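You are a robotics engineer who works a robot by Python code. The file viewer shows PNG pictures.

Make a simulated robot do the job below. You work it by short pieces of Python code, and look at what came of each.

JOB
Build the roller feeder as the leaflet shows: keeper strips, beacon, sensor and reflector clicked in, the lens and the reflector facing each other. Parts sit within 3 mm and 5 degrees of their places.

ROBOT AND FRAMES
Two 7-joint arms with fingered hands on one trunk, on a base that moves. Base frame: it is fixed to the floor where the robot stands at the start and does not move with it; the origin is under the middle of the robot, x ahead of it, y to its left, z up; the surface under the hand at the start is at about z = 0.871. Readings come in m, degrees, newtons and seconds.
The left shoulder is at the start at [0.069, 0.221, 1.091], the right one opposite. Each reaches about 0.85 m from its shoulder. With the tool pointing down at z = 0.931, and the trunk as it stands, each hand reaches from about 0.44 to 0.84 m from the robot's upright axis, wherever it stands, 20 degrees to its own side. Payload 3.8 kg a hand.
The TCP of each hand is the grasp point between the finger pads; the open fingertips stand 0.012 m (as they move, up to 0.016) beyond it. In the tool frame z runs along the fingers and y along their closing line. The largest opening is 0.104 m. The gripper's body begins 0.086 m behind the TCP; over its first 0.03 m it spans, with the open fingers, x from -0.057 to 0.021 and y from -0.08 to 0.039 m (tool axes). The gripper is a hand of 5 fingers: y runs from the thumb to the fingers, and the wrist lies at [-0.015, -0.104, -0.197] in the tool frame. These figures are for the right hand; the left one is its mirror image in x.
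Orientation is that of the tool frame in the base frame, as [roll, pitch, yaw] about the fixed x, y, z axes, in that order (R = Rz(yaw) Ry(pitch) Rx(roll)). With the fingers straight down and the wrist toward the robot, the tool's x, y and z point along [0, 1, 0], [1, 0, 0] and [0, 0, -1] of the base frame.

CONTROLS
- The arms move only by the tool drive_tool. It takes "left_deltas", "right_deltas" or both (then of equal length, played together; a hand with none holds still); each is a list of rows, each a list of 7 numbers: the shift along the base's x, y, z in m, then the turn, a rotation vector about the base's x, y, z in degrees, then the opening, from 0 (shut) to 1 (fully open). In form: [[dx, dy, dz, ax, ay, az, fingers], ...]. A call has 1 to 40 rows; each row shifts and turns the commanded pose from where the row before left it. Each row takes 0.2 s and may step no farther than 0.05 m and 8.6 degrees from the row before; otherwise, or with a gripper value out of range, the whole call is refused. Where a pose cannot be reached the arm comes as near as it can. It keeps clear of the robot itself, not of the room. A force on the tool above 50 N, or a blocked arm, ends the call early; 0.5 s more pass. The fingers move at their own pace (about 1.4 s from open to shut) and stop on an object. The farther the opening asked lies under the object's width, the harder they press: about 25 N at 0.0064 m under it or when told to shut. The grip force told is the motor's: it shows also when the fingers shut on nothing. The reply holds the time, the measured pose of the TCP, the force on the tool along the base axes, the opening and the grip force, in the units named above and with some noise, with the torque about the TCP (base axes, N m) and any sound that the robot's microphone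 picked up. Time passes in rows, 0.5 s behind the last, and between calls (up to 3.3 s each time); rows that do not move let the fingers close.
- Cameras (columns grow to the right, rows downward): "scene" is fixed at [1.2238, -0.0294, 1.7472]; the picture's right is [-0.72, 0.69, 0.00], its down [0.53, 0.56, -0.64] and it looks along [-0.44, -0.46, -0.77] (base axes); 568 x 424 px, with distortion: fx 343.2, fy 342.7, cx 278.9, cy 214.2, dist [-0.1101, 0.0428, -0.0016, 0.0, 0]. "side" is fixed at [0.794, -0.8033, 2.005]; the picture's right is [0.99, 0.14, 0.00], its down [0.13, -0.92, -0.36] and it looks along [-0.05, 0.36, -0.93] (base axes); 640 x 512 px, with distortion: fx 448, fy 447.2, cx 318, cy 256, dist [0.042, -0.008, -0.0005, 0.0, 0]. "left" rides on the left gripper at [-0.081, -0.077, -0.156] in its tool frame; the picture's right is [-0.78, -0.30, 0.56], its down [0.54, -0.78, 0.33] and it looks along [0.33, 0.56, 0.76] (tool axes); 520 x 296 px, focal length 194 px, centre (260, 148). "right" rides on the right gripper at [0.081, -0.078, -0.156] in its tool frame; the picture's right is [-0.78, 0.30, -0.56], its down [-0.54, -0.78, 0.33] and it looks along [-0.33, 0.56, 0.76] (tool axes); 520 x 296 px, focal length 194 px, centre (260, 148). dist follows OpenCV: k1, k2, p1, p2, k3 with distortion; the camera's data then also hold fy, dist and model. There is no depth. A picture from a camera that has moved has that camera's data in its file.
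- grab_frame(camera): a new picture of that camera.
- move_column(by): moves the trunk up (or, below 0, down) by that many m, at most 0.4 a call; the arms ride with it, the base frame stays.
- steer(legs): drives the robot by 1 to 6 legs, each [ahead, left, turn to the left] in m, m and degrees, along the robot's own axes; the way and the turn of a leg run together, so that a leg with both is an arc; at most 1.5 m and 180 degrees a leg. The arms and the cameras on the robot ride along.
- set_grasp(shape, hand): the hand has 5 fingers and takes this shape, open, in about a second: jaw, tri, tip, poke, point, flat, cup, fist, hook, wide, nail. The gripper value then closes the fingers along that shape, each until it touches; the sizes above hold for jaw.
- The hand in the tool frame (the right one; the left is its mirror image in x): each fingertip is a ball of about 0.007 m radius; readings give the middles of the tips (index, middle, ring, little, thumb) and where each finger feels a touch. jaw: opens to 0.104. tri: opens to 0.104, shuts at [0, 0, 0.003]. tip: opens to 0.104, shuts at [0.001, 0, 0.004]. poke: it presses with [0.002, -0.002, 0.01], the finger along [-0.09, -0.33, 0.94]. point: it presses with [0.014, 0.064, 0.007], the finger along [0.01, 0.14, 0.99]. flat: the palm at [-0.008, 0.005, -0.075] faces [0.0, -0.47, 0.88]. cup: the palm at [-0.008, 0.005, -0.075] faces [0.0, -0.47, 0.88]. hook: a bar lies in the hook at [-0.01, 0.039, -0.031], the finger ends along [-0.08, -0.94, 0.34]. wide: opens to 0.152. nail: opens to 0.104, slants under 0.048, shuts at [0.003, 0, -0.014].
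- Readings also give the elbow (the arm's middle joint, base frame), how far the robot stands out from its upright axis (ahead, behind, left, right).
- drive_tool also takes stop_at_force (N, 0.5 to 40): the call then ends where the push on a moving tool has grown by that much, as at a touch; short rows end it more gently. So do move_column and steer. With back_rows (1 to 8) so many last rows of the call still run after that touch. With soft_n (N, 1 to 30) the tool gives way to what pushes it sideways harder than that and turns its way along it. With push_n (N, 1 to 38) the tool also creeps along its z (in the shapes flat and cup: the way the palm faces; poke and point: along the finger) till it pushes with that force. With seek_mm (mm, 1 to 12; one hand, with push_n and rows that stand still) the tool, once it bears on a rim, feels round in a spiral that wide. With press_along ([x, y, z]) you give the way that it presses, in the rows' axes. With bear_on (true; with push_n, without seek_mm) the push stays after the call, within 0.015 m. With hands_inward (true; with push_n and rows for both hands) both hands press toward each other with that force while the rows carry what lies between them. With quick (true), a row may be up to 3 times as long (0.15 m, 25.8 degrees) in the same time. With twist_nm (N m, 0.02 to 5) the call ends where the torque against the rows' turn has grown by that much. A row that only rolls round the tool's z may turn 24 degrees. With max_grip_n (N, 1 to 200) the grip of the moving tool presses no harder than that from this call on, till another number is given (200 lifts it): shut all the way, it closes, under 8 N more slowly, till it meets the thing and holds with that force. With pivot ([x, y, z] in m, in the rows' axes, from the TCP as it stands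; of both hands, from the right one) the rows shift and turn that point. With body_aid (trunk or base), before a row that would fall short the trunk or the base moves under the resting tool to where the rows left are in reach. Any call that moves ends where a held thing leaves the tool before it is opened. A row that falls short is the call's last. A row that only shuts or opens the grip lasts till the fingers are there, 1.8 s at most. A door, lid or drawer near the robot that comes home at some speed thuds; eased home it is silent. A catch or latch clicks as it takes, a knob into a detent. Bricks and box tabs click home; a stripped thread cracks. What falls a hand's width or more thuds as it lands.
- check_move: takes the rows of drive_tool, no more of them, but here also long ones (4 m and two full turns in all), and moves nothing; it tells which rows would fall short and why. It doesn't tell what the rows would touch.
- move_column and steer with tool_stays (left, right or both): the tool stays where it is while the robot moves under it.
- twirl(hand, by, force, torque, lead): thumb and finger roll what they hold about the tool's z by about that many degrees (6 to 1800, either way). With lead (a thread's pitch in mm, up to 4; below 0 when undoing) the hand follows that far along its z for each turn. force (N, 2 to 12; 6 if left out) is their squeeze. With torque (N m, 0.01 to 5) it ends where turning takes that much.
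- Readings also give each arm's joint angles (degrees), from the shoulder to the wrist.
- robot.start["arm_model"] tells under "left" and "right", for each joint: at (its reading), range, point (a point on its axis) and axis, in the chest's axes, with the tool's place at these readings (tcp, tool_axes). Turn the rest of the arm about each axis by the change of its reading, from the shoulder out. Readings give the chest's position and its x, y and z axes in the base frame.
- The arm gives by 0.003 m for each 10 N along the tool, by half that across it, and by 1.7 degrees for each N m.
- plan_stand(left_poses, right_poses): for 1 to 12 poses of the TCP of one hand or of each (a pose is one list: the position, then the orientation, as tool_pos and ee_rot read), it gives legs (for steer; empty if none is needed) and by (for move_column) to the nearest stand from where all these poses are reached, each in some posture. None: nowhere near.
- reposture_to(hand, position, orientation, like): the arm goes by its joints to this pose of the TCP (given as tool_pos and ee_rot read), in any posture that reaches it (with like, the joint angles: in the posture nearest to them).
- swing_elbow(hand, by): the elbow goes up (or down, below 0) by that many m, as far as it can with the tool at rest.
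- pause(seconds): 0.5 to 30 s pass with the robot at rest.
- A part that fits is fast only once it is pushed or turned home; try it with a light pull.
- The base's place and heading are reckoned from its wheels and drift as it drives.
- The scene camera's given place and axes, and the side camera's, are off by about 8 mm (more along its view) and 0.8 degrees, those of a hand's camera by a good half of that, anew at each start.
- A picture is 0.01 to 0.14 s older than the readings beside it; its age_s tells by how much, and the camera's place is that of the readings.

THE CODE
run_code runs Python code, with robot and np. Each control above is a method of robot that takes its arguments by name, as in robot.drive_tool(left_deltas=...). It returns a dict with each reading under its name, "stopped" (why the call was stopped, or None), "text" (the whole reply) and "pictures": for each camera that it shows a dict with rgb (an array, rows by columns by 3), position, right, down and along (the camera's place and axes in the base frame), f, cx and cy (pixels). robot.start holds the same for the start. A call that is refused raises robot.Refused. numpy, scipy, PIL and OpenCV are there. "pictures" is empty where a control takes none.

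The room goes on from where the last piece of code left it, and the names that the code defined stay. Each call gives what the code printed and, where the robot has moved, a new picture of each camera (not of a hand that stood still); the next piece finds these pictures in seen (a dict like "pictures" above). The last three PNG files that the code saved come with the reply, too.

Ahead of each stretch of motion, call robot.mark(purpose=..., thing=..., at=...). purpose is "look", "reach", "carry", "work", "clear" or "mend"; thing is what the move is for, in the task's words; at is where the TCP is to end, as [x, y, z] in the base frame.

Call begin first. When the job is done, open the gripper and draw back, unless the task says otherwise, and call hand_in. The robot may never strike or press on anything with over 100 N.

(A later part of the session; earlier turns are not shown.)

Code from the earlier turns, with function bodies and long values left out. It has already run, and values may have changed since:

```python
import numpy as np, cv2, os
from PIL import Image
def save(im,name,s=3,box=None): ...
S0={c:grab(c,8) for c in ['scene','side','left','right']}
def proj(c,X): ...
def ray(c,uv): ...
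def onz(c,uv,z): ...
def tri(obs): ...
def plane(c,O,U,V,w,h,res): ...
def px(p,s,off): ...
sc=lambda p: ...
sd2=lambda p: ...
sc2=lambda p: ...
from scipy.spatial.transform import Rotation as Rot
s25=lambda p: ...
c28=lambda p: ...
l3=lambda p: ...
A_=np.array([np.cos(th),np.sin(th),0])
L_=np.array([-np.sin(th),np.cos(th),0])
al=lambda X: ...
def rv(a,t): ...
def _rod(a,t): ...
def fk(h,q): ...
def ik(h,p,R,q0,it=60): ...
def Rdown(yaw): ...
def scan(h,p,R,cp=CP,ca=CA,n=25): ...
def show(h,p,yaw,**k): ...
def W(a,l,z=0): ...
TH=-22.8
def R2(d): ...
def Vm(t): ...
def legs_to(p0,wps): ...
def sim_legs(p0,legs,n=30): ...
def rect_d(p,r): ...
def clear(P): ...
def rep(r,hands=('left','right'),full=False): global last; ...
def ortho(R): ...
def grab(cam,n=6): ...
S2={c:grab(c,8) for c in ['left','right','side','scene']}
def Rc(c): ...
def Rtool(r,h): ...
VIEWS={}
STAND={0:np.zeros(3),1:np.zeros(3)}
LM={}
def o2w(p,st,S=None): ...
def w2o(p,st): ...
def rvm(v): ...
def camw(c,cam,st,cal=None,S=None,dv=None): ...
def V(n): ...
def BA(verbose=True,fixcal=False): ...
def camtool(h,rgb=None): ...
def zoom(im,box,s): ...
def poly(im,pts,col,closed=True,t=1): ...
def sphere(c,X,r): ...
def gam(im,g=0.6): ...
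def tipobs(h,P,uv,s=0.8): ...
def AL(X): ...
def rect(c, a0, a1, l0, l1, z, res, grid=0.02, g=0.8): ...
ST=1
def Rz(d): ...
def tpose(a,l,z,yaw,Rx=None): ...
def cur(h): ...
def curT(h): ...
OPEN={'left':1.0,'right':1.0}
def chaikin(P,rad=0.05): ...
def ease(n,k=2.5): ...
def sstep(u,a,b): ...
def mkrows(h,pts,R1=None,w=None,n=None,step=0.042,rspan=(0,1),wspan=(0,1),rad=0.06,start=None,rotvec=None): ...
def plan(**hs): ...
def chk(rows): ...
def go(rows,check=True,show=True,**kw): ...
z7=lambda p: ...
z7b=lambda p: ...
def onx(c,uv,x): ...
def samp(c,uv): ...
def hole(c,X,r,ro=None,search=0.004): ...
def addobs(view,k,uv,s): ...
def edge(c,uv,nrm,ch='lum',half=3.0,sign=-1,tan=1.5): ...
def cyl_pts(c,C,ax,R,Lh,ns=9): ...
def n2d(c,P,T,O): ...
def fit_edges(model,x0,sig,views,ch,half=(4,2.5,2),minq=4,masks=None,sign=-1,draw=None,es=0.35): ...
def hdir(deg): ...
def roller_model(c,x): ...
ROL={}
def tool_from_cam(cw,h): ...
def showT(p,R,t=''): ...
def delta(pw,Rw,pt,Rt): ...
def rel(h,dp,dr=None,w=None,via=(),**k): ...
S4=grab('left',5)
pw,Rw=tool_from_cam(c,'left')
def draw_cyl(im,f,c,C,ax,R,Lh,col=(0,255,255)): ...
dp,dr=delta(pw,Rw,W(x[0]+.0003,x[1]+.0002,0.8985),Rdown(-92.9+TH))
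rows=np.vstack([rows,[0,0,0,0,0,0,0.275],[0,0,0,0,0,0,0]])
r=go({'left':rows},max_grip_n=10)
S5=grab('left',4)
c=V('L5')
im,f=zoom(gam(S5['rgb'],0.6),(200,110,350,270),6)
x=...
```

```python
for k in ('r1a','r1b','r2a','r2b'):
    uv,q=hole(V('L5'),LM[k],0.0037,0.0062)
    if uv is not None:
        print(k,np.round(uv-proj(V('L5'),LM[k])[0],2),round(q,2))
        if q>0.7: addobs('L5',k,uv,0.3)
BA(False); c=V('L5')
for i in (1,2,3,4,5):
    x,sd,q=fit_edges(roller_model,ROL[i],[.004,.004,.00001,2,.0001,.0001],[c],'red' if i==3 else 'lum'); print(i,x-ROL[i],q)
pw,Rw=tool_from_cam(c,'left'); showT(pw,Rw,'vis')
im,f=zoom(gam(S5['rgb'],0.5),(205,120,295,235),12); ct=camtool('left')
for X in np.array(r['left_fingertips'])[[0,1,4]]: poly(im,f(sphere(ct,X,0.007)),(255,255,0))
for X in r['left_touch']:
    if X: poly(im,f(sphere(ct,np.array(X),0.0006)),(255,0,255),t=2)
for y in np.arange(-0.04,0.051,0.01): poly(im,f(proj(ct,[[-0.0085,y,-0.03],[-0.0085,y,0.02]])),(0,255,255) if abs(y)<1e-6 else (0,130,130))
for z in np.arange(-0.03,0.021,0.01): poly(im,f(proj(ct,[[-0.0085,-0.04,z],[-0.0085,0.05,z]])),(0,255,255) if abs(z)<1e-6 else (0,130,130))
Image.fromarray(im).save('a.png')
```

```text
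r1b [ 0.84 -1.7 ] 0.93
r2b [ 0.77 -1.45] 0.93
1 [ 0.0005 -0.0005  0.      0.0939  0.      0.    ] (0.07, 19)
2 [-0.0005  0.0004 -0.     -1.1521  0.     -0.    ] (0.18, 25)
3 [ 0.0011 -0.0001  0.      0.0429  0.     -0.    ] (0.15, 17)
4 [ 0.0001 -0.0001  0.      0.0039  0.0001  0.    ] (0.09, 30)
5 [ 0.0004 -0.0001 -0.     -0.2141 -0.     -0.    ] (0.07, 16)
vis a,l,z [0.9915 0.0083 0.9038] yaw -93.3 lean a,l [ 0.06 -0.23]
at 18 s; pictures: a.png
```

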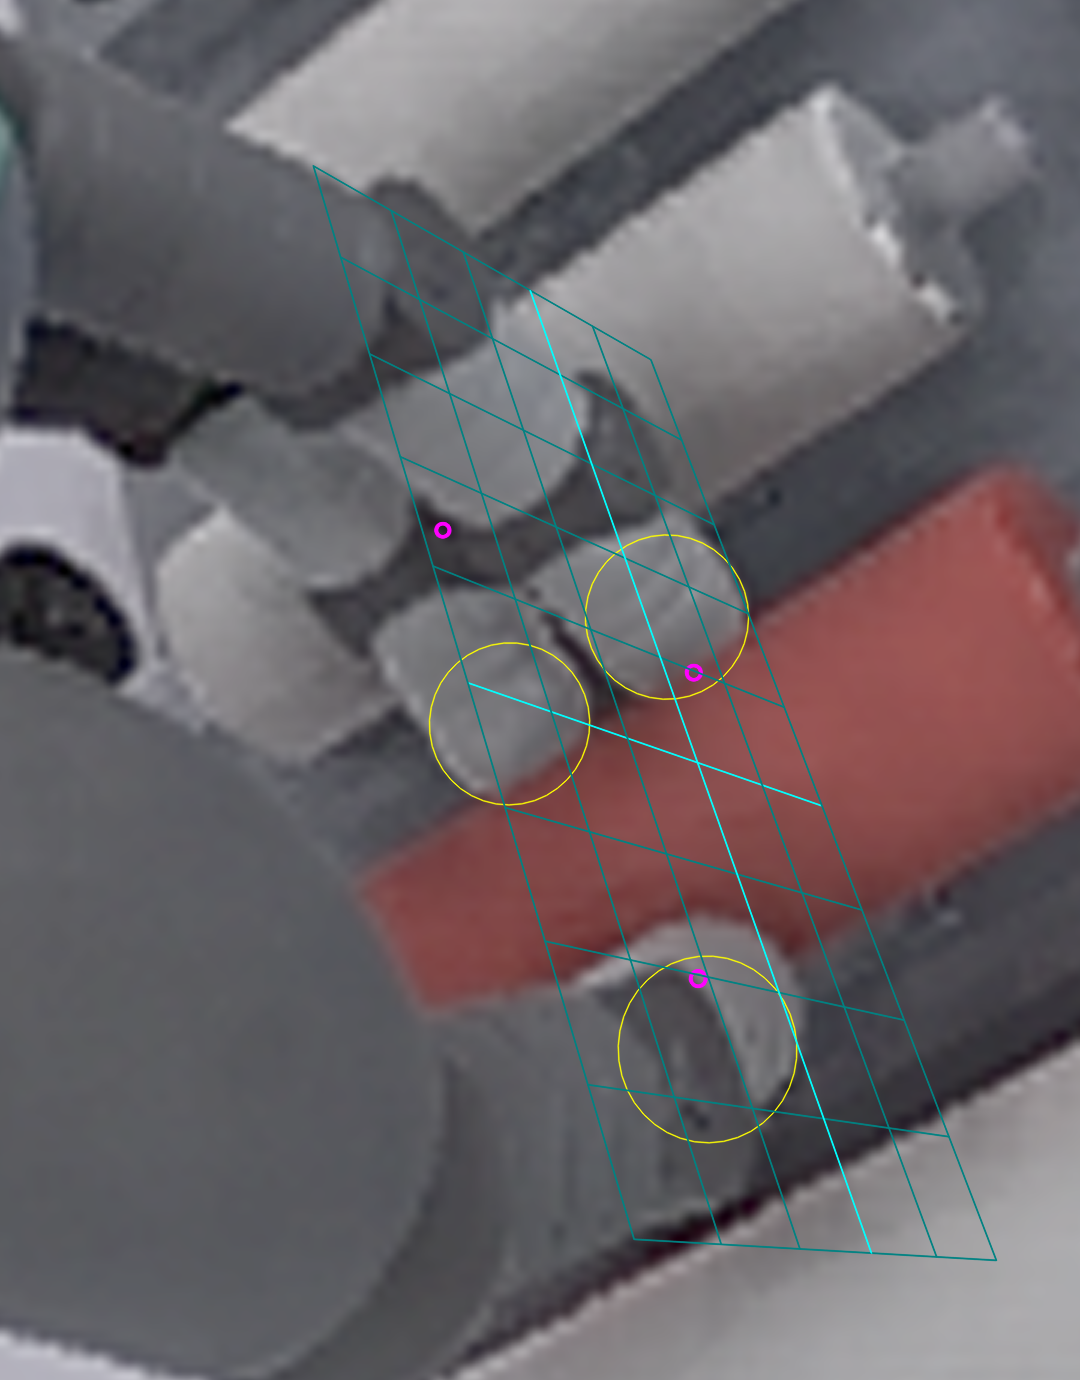

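```python
robot.mark(purpose='carry',thing='red roller',at=list(cur('left')[0]+[0,0,0.02]))
r=go({'left':[[0,0,0.003,0,0,0,0],[0,0,0.005,0,0,0,0],[0,0,0.006,0,0,0,0],[0,0,0.006,0,0,0,0]]},check=False)
print(r['left_fingertips'])
S6=grab('left',4)
def inhand_model(c,x): 
    ax=np.array([1,np.tan(np.radians(x[3])),np.tan(np.radians(x[4]))]); return cyl_pts(c,np.array(x[:3]),ax,0.0129,0.0423,ns=15)
def ctool(h,S): c=camtool(h,S['rgb']); c['f32']=S['f32']; return c
def show_inhand(h,S,x,name='a.png',dr=None):
    c=ctool(h,S); b=(200,120,330,250) if h=='left' else (190,120,320,250)
    im,f=zoom(gam(S['rgb'],0.55),b,7); ax=np.array([1,np.tan(np.radians(x[3])),np.tan(np.radians(x[4]))])
    draw_cyl(im,f,c,np.array(x[:3]),ax,0.0129,0.0423); draw_cyl(im,f,c,np.array(x[:3]),ax,0.004,0.055,(255,255,0))
    if dr:
        for p in f(dr[0][1]): cv2.circle(im,tuple(int(v) for v in p),2,(0,255,0),-1)
    if name: Image.fromarray(im).save(name)
    return im
dr=[]
x,sd,q=fit_edges(inhand_model,[0,-0.001,0.012,0,0],[.003,.003,.004,2,2],[ctool('left',S6)],'red',draw=dr); print(x,sd,q)
show_inhand('left',S6,x,dr=dr)
```

```text
t=19.5 stopped=stopped in row 4 (left hand): the held thing left the tool; the commanded pose is now the measured one
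 left: p=[0.9432, -0.3795, 0.9166] rot=[-179.8, -0.1, -25.1] F=[-0.7, 0.4, -0.1] T=[-0.02, 0.0, 0.04] w=0.0042 g=0.2 q=[81.2, 13.0, -86.4, 71.8, 45.1, -66.8, 62.6] el=[1.3168, -0.2036, 1.1402]
 left joints allow a turn about the tool's z of: [80.0, -60.0]
 stopped in row 4 (left hand): the held thing left the tool; the commanded pose is now the measured one
  table left [  0.9916   0.0079   0.9166 -93.2193]
[[-0.0074, 0.0106, 0.0044], [0.0091, 0.009, 0.004], [0.0255, -0.0066, -0.0545], [0.0374, -0.009, -0.0622], [0.0003, -0.0107, 0.0029]]
[-0.0001 -0.0015  0.0251 -0.2968  0.2904] [0.0007 0.0005 0.0013 0.7678 1.7379] (0.06, 25)
at 20 s; pictures: scene, left, side, a.png
```

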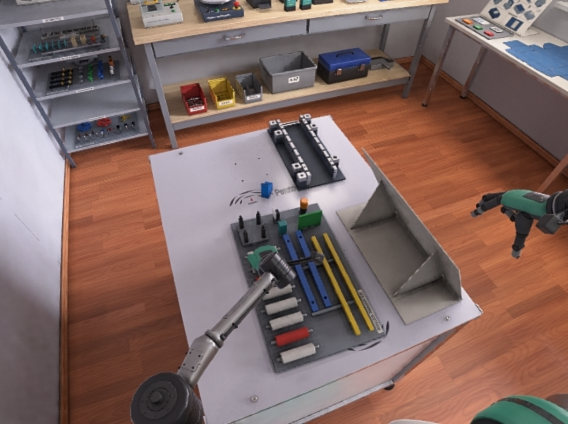

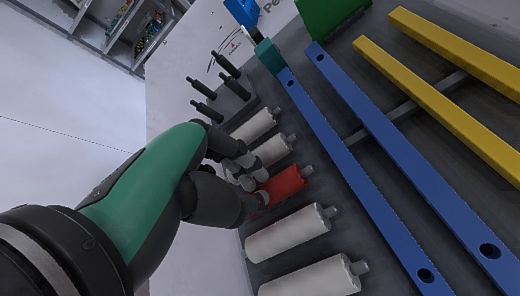

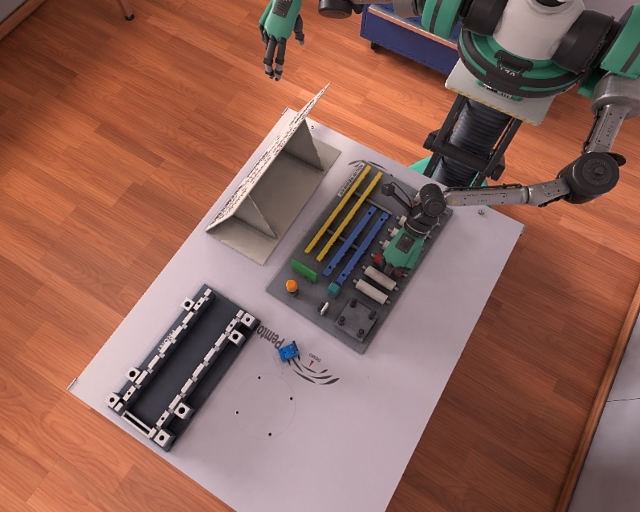

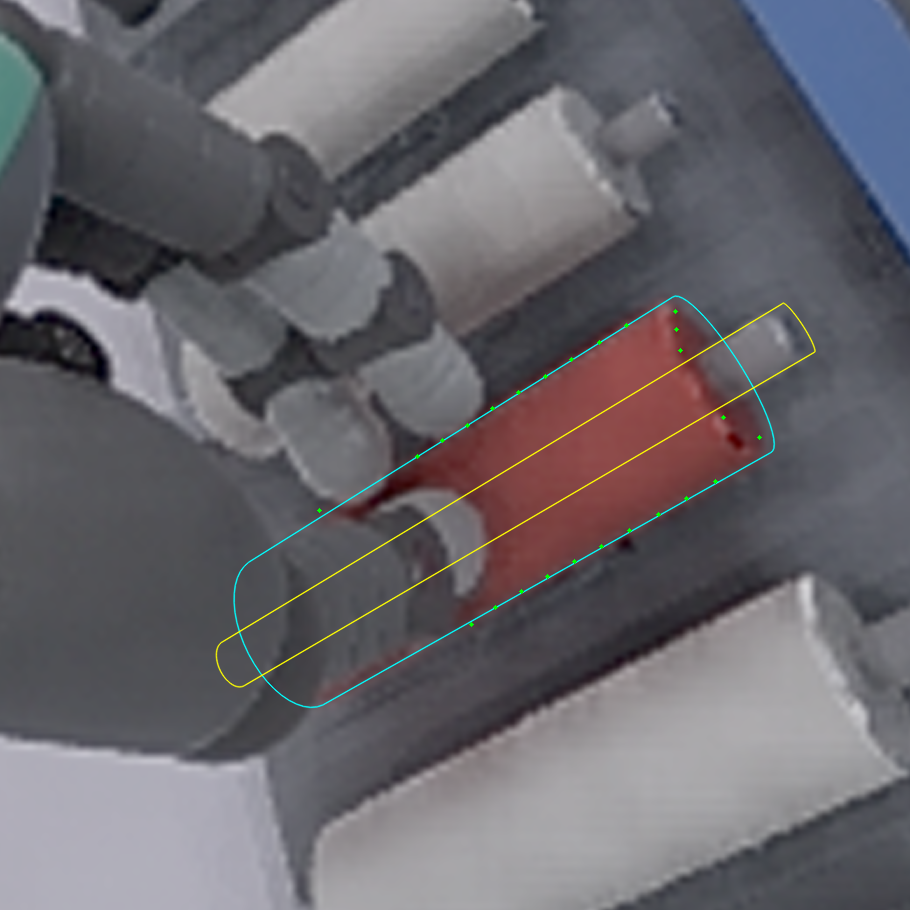

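```python
ims=[]
for S in (S2['left'],S4,S6):
    a,f=zoom(gam(S['rgb'],0.5),(205,120,275,190),7); b,f=zoom(gam(S['rgb'],0.5),(225,185,295,270),7)
    ims.append(np.vstack([a,b]))
Image.fromarray(np.hstack(ims)).save('a.png')
# side views of the right hand (open, jaw) at the start
save(gam(S0['side']['rgb'],0.7),'b.png',8,(180,0,280,85))
```

```text
at 20 s; pictures: a.png, b.png
```

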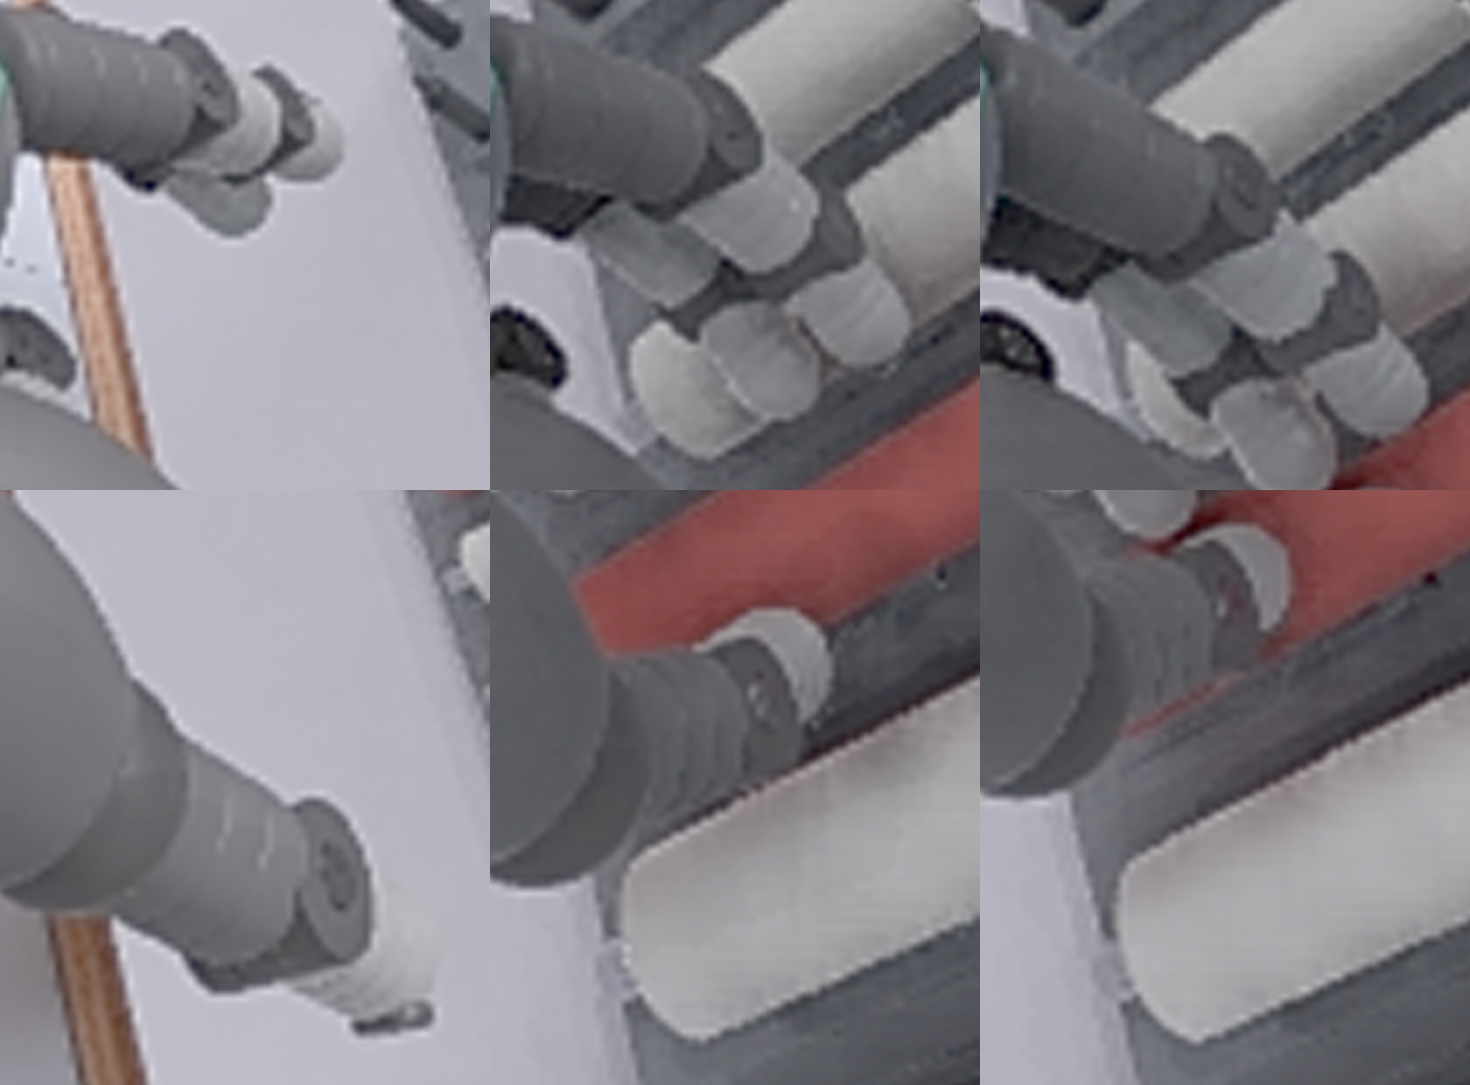

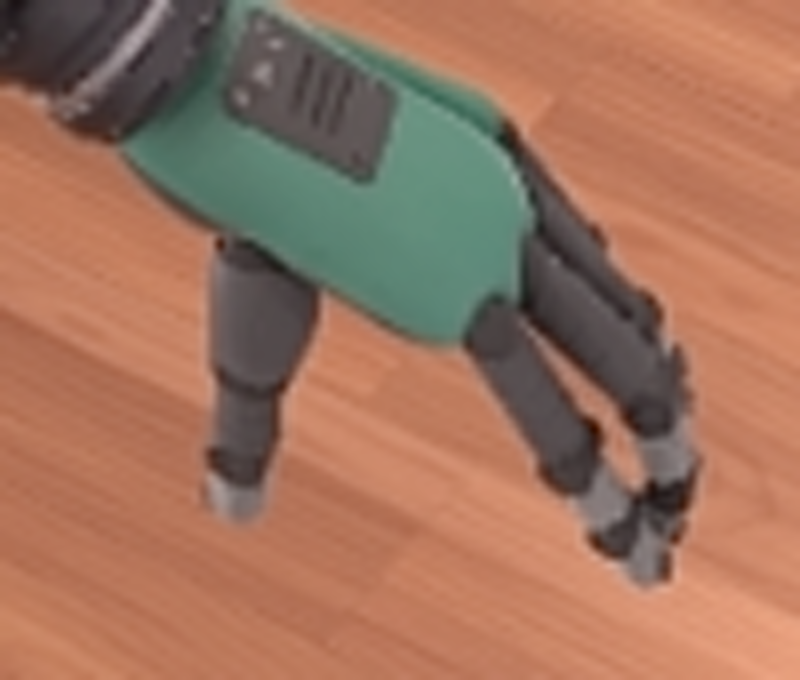

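```python
c=camtool('left'); fa=lambda p:px(p,7,(205,120)); fb=lambda p:px(p,7,(225,185))
for nm_,P,D,T,TD,TT in (('open',(208,88),(298,113),(302,140),(338,382),(385,465)),('32',(240,130),(355,232),(370,320),(270,210),(285,175)),('shut',(267,192),(377,298),(402,392),(248,110),(260,90))):
    for hw in (0.006,0.0075):
        a=onx(c,fa(P),-0.0085-hw-0.0007);b=onx(c,fa(D),-0.0085-hw);t=onx(c,fa(T),-0.0085);d=onx(c,fb(TD),-hw-0.001);e=onx(c,fb(TT),0)
        print(nm_,hw,'PIP',a[1:],'DIP',b[1:],'tip',t[1:],'len %.4f %.4f'%(np.linalg.norm((a-b)[1:]),np.linalg.norm((t-b)[1:])),'| thumb',d[1:],e[1:],'%.4f'%np.linalg.norm((d-e)[1:]))
for cpt in ([0.9907,0.008],):
  for dv in ([0,0,0.02,0,0,-90],):
    print(robot.check_move(left_deltas=[dv+[1]])['text'])
```

```text
open 0.006 PIP [ 0.0444 -0.0339] DIP [ 0.0529 -0.009 ] tip [0.0567 0.0012] len 0.0263 0.0109 | thumb [-0.0517 -0.0127] [-0.0592  0.0044] 0.0187
open 0.0075 PIP [ 0.0419 -0.0364] DIP [ 0.0502 -0.0121] tip [0.0567 0.0012] len 0.0258 0.0147 | thumb [-0.0521 -0.0154] [-0.0592  0.0044] 0.0210
32 0.006 PIP [ 0.0391 -0.0291] DIP [ 0.0315 -0.0046] tip [0.0216 0.0024] len 0.0257 0.0120 | thumb [-0.0321 -0.0154] [-0.0229  0.0037] 0.0212
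32 0.0075 PIP [ 0.0367 -0.0317] DIP [ 0.0293 -0.0077] tip [0.0216 0.0024] len 0.0251 0.0126 | thumb [-0.0329 -0.018 ] [-0.0229  0.0037] 0.0239
shut 0.006 PIP [ 0.0289 -0.0273] DIP [ 0.0193 -0.0052] tip [0.0096 0.0043] len 0.0240 0.0136 | thumb [-0.0191 -0.0129] [-0.0103  0.0046] 0.0196
shut 0.0075 PIP [ 0.0267 -0.03  ] DIP [ 0.0174 -0.0084] tip [0.0096 0.0043] len 0.0236 0.0148 | thumb [-0.0201 -0.0156] [-0.0103  0.0046] 0.0225
every row is in reach
left fingertips at the last pose, as now bent (base frame): [[0.938, -0.368, 0.932], [0.933, -0.385, 0.932], [0.939, -0.405, 0.991], [0.935, -0.416, 0.999], [0.954, -0.384, 0.933]]
at 20 s; pictures: scene, side
```

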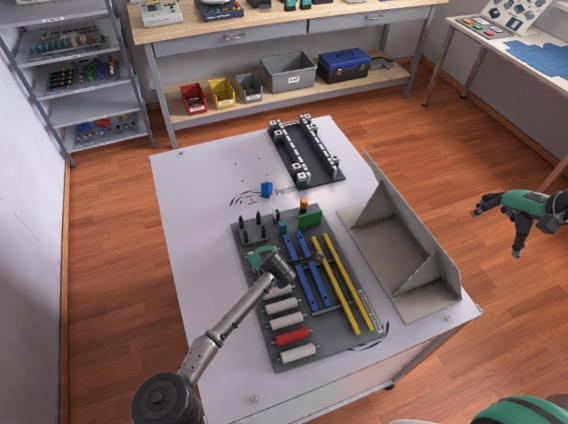

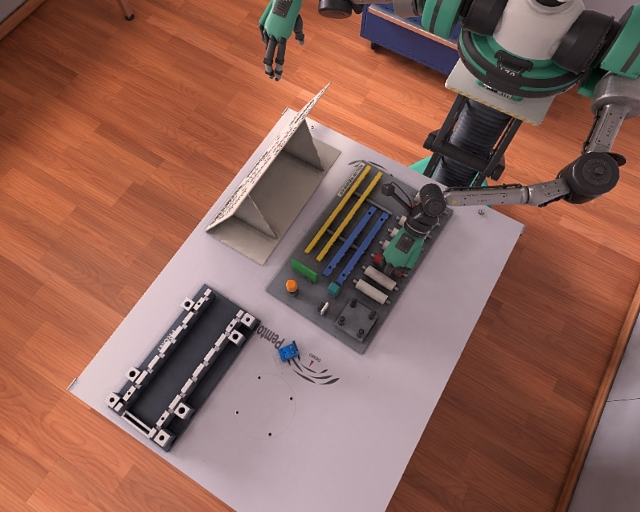

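```python
robot.mark(purpose='mend',thing='red roller',at=list(cur('left')[0]+[0,0,0.015]))
r=go({'left':[[0,0,0.007,0,0,0,0.3],[0,0,0.008,0,0,0,0.6]]},check=False,show=False)
r=robot.set_grasp(shape='tip',hand='left'); rep(r,['left']); print(r['left_fingertips']); OPEN['left']=1.0
r=go({'left':[[0,0,0,0,0,0,0.27]]+[[0,0,-0.005,0,0,0,0.27]]*3},check=False); print(r['left_fingertips'])
S7=grab('left',5); VIEWS['L7']=(S7,'left',1)
for k in ('r1a','r1b','r2a','r2b'):
    uv,q=hole(V('L7'),LM[k],0.0037,0.0062)
    if uv is not None and q>0.7: addobs('L7',k,uv,0.3)
BA(False); c=V('L7')
for i in (1,2,3,4,5):
    x,sd,q=fit_edges(roller_model,ROL[i],[.004,.004,.00001,2,.0001,.0001],[c],'red' if i==3 else 'lum'); print(i,x-ROL[i],q)
pw,Rw=tool_from_cam(c,'left'); showT(pw,Rw,'vis')
im,f=zoom(gam(S7['rgb'],0.5),(195,110,325,240),8); ct=camtool('left')
for X in np.array(r['left_fingertips'])[[0,4]]: poly(im,f(sphere(ct,X,0.007)),(255,255,0))
Image.fromarray(im).save('a.png')
```

```text
t=20.4 stopped=None
 left joints allow a turn about the tool's z of: [80.0, -60.0]
t=21.6 stopped=None
 left: p=[0.9429, -0.3795, 0.9313] rot=[-179.8, -0.1, -25.1] F=[0.3, 0.1, 0.2] T=[-0.02, 0.02, 0.0] w=0.0914 g=0.2 q=[82.2, 13.3, -85.5, 72.8, 45.9, -68.3, 62.1] el=[1.3186, -0.2081, 1.1442]
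[[-0.0007, 0.0584, 0.0023], [0.0085, -0.0036, -0.0456], [0.0255, -0.0066, -0.0545], [0.0374, -0.009, -0.0622], [0.0, -0.0589, 0.0016]]
t=24.4 stopped=None
 left: p=[0.9436, -0.3792, 0.9161] rot=[-179.8, -0.1, -25.1] F=[-0.2, 0.1, -0.4] T=[-0.05, 0.02, 0.01] w=0.0291 g=0.1 q=[80.8, 13.0, -85.9, 71.9, 44.8, -67.1, 62.5] el=[1.3207, -0.2051, 1.141]
 left joints allow a turn about the tool's z of: [80.0, -60.0]
  table left [  0.9919   0.0083   0.9161 -93.2193]
[[0.0003, 0.021, 0.0043], [0.0091, -0.0043, -0.0465], [0.0255, -0.0066, -0.0545], [0.0359, -0.0085, -0.0608], [-0.0004, -0.0219, 0.0031]]
1 [ 0.0001 -0.0004  0.      0.0973  0.0001  0.    ] (0.11, 21)
2 [ 0.0003  0.0005  0.     -1.0874  0.0001  0.    ] (0.15, 22)
3 [ 0.0007  0.0002  0.     -0.3816  0.     -0.    ] (0.07, 19)
4 [ 0.0001 -0.0001  0.     -0.2883  0.0001  0.    ] (0.1, 30)
5 [ 0.0004 -0.0001 -0.     -0.0819  0.     -0.0001] (0.15, 17)
vis a,l,z [0.9918 0.0079 0.9169] yaw -93.27 lean a,l [0.17 0.24]
at 24 s; pictures: scene, left, side, a.png
```

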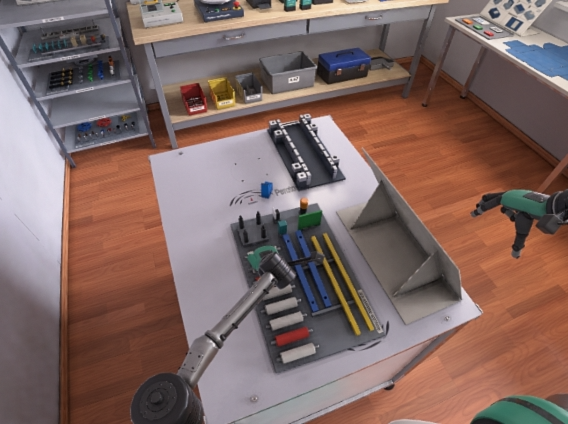

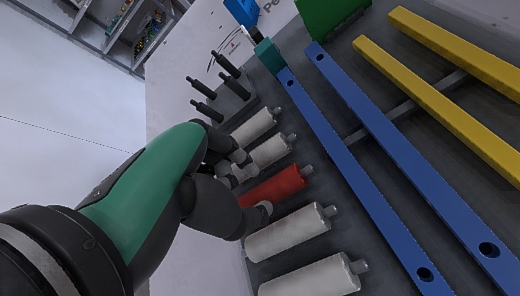

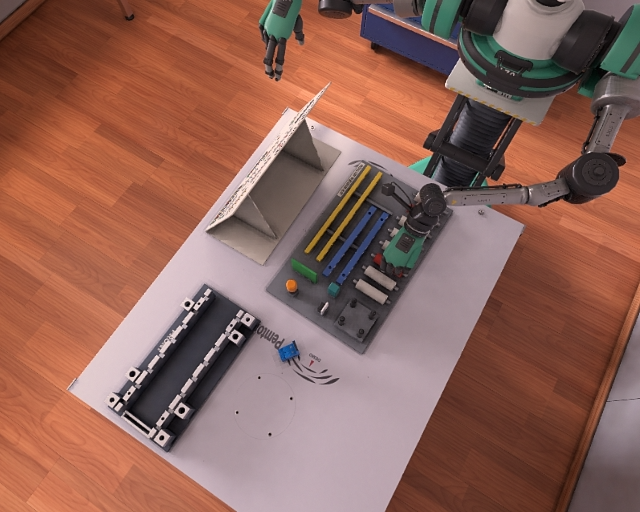

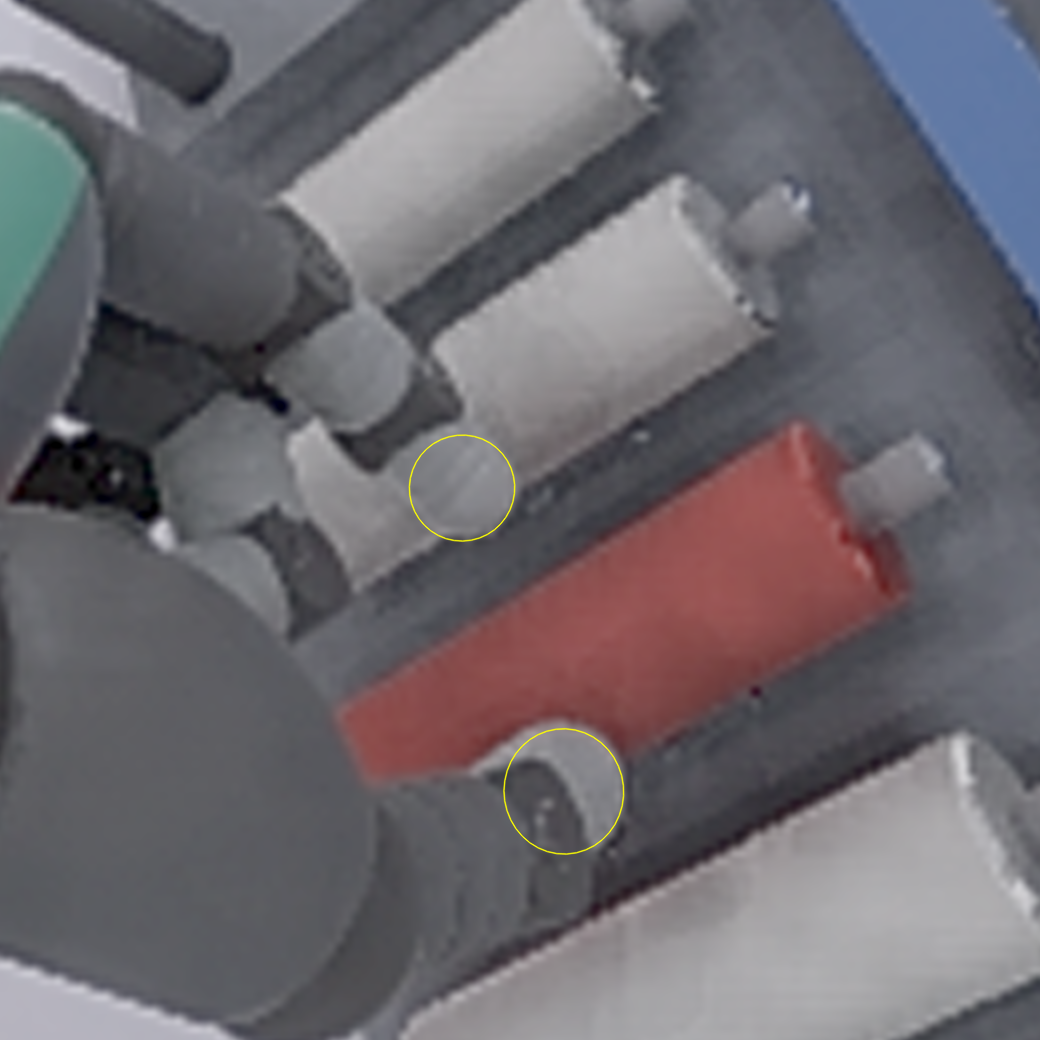

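```python
x=ROL[3]
dp,dr=delta(pw,Rw,W(x[0]+.0006,x[1]+.0002,0.8935),Rdown(-93+TH)); print(dp,dr)
robot.mark(purpose='reach',thing='red roller',at=list(cur('left')[0]+dp))
rows=[list(dp*[1,1,0]+[0,0,-0.006])+list(dr*0.6)+[0.27]]+[[0,0,(dp[2]+0.006)/6,0,0,0,0.27]]*6
r=go({'left':rows},check=False,stop_at_force=3); print(r['left_fingertips'])
```

```text
[ 0.0008 -0.0001 -0.0234] [-0.1591  0.2504  0.2675]
t=26.6 stopped=stopped in row 7 (left hand): the force on the tool changed by as much as was asked; the commanded pose now lies on the row's line, as far along as the tool got
 left: p=[0.9444, -0.3796, 0.8962] rot=[-179.9, -0.1, -25.1] F=[0.9, 1.7, 0.3] T=[-0.05, 0.02, -0.05] w=0.0294 g=0.2 q=[79.0, 12.6, -86.5, 70.8, 43.0, -65.3, 63.0] el=[1.3189, -0.2013, 1.1285]
 left_touch: [[0.0004, 0.0338, -0.012], None, None, None, None]
 left joints allow a turn about the tool's z of: [80.0, -60.0]
 stopped in row 7 (left hand): the force on the tool changed by as much as was asked; the commanded pose now lies on the row's line, as far along as the tool got
  table left [  0.9927   0.008    0.8962 -93.2257]
[[-0.0003, 0.019, 0.0036], [0.0091, -0.0043, -0.0465], [0.0255, -0.0066, -0.0545], [0.0359, -0.0085, -0.0608], [-0.0004, -0.0219, 0.0031]]
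at 27 s; pictures: scene, left, side
```

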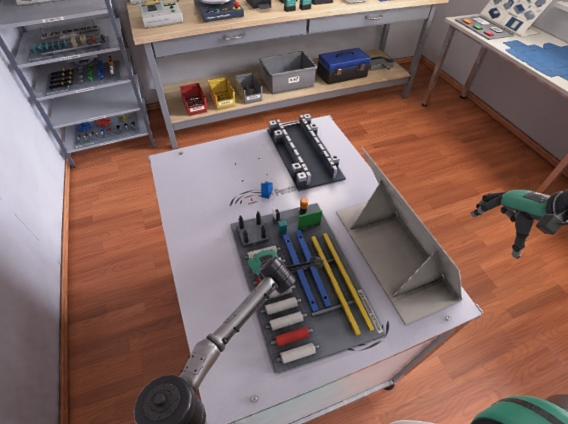

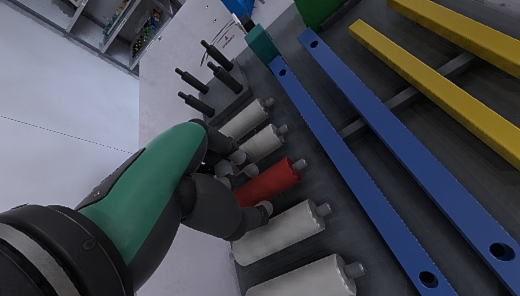

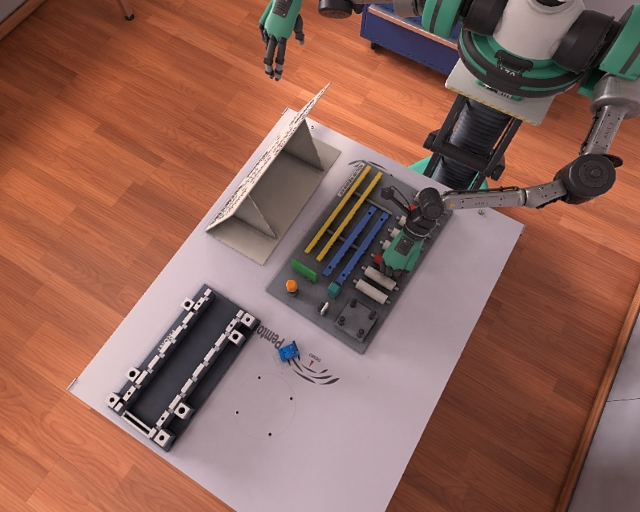

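```python
robot.mark(purpose='carry',thing='red roller',at=list(cur('left')[0]+[0,0,0.03]))
r=go({'left':[[0,0,0,0,0,0,0],[0,0,0.003,0,0,0,0],[0,0,0.005,0,0,0,0],[0,0,0.008,0,0,0,0],[0,0,0.008,0,0,0,0],[0,0,0.006,0,0,0,0]]},check=False,max_grip_n=9); print(r['left_fingertips'])
S8=grab('left',4)
dr=[]
x,sd,q=fit_edges(inhand_model,[0,-0.001,0.007,0,0],[.003,.003,.003,3,3],[ctool('left',S8)],'red',draw=dr); print(x,sd,q)
show_inhand('left',S8,x,dr=dr)
```

```text
t=28.8 stopped=None
 left: p=[0.9437, -0.3807, 0.9256] rot=[-179.8, -0.1, -25.0] F=[-0.4, 0.0, -0.3] T=[0.02, 0.01, -0.02] w=0.0204 g=9.0 q=[81.0, 13.2, -84.5, 72.5, 44.7, -68.4, 61.7] el=[1.3167, -0.2063, 1.1416]
 left_touch: [[0.0001, 0.0111, 0.0046], None, None, None, [-0.0004, -0.0146, 0.0029]]
 left joints allow a turn about the tool's z of: [80.0, -60.0]
  table left [  0.9924   0.0067   0.9256 -93.1255]
[[0.0001, 0.0153, 0.0038], [0.0072, -0.0026, -0.0581], [0.0251, -0.0065, -0.0653], [0.0369, -0.0061, -0.0705], [-0.0004, -0.0202, 0.003]]
[-0.0005  0.0003  0.0086  1.5455  2.0402] [0.001  0.0006 0.0012 1.2772 2.3971] (0.11, 27)
at 29 s; pictures: scene, left, side, a.png
```

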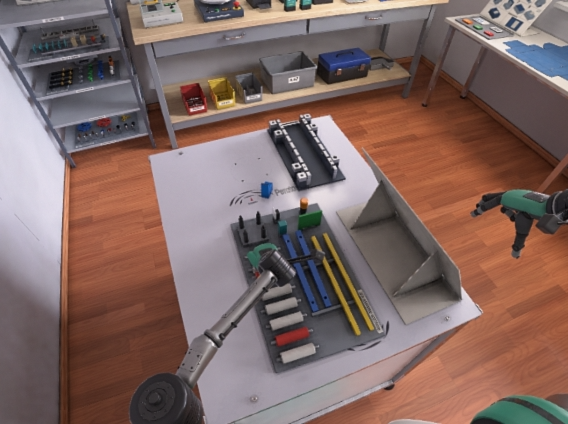

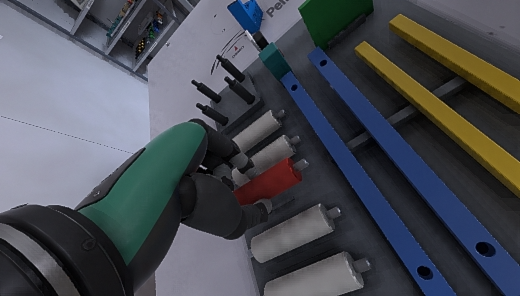

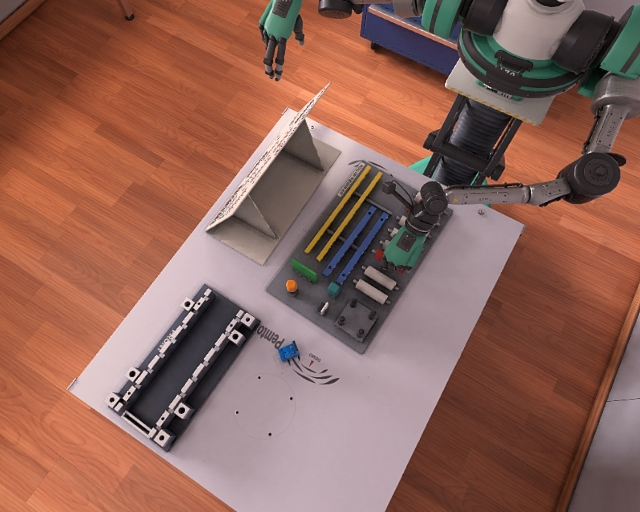

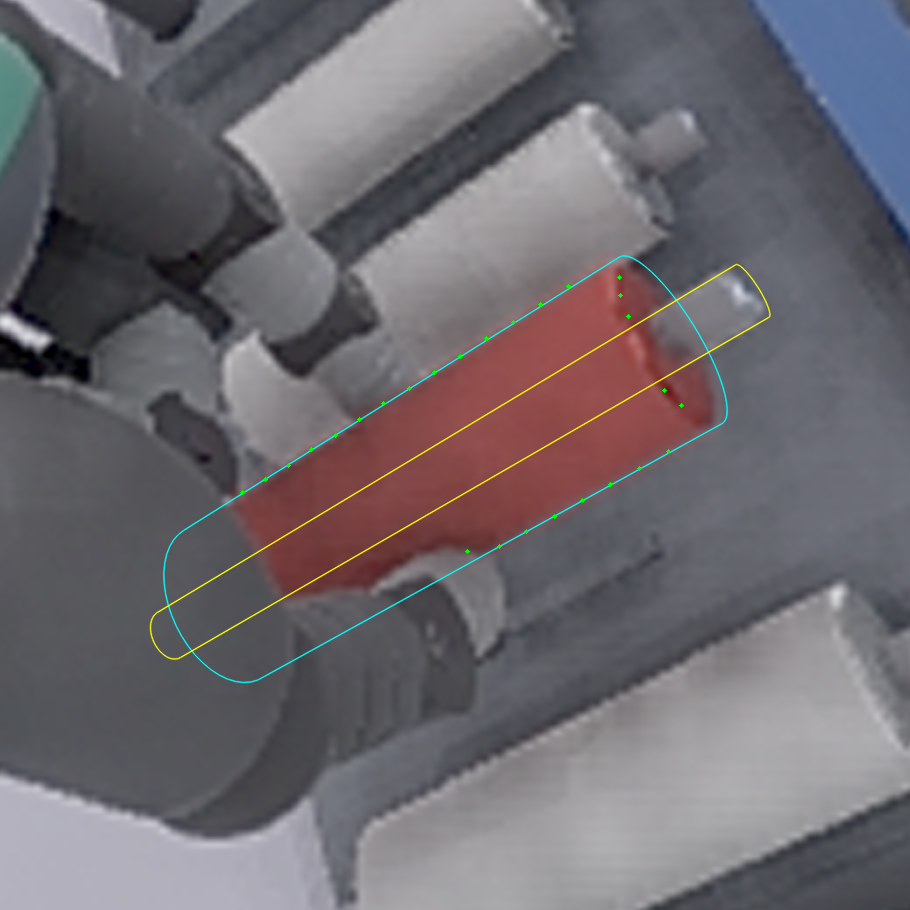

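```python
def rpose(x,y,z,yaw):
    bx,by,bh=last['robot x, y, heading']; return np.array([bx,by,0])+Rz(bh)@np.array([x,y,z]),Rdown(bh+yaw)
def toR(p):
    bx,by,bh=last['robot x, y, heading']; return np.round(Rz(-bh)@(np.array(p)-[bx,by,0]),3)
def baseT():
    bx,by,bh=last['robot x, y, heading']; return np.r_[AL(o2w([bx,by,0],ST))[:2],bh+np.degrees(STAND[ST][2])-TH]
print(baseT())
p,R=rpose(0.45,0.17,1.2,-90)
robot.mark(purpose='carry',thing='red roller',at=list(p))
p0=cur('left')[0]
r=go(plan(left=dict(pts=[p0+[0,0,0.1],p],R1=R,rspan=(0.1,1),rad=0.09)))
print(toR(r['left_elbow']),r['left_fingertips'])
```

```text
[  1.013    0.6215 -89.5259]
18 rows: every row is in reach
t=32.9 stopped=None
 left: p=[1.1869, -0.2982, 1.2001] rot=[179.6, 0.2, -111.3] F=[-0.5, 1.3, -0.6] T=[-0.02, 0.01, -0.02] w=0.0201 g=9.4 q=[91.7, 50.0, -53.4, 91.7, 116.6, -97.0, -39.2] el=[1.5048, -0.1957, 1.209]
 left_touch: [[0.0003, 0.0109, 0.0036], None, None, None, [0.0005, -0.0152, 0.0028]]
 left joints allow a turn about the tool's z of: [70.0, -220.0]
  table left [  1.1874   0.1738   1.2001 180.5755]
[0.238 0.429 1.209] [[0.0001, 0.0153, 0.0038], [0.0076, -0.0026, -0.0586], [0.0246, -0.0036, -0.0659], [0.0373, -0.0052, -0.07], [-0.0004, -0.0202, 0.003]]
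at 33 s; pictures: scene, left, side
```

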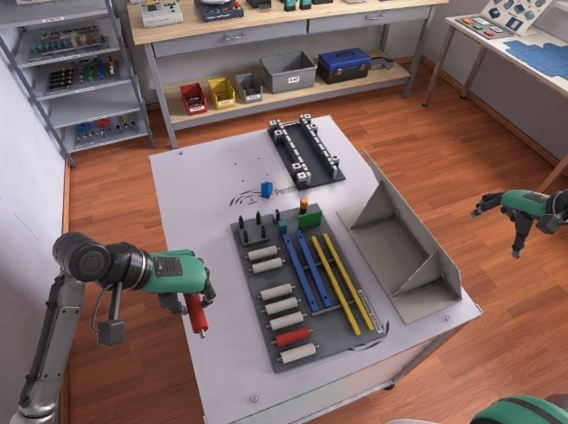

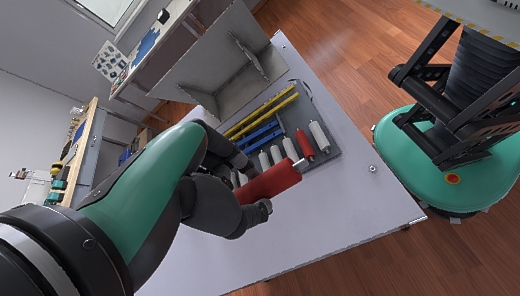

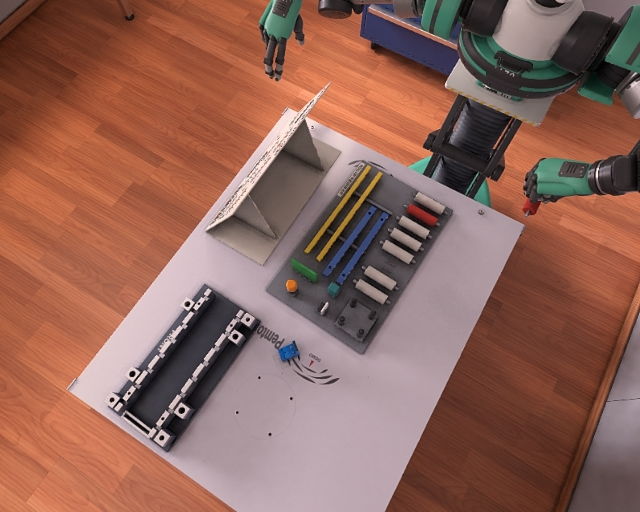

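```python
S9={c:grab(c,5) for c in ('left','scene','side')}; VIEWS['L9']=(S9['left'],'left',1)
for k in ('r1a','r1b','r2a','r2b'):
    uv,q=hole(V('L9'),LM[k],0.0037,0.0062)
    if uv is not None: print(k,np.round(uv-proj(V('L9'),LM[k])[0],2),round(q,2))
im,f=zoom(gam(S9['left']['rgb'],0.7),(215,20,435,235),7)
for k in LM:
    u=f(proj(V('L9'),LM[k])[0])
    if 0<u[0]<im.shape[1] and 0<u[1]<im.shape[0]: cv2.circle(im,(int(u[0]),int(u[1])),3,(0,255,0),-1); cv2.putText(im,k,(int(u[0])+8,int(u[1])-8),0,0.5,(0,255,0),1)
Image.fromarray(im).save('a.png')
```

```text
r1b [ 0.26 -0.54] 0.23
at 33 s; pictures: a.png
```

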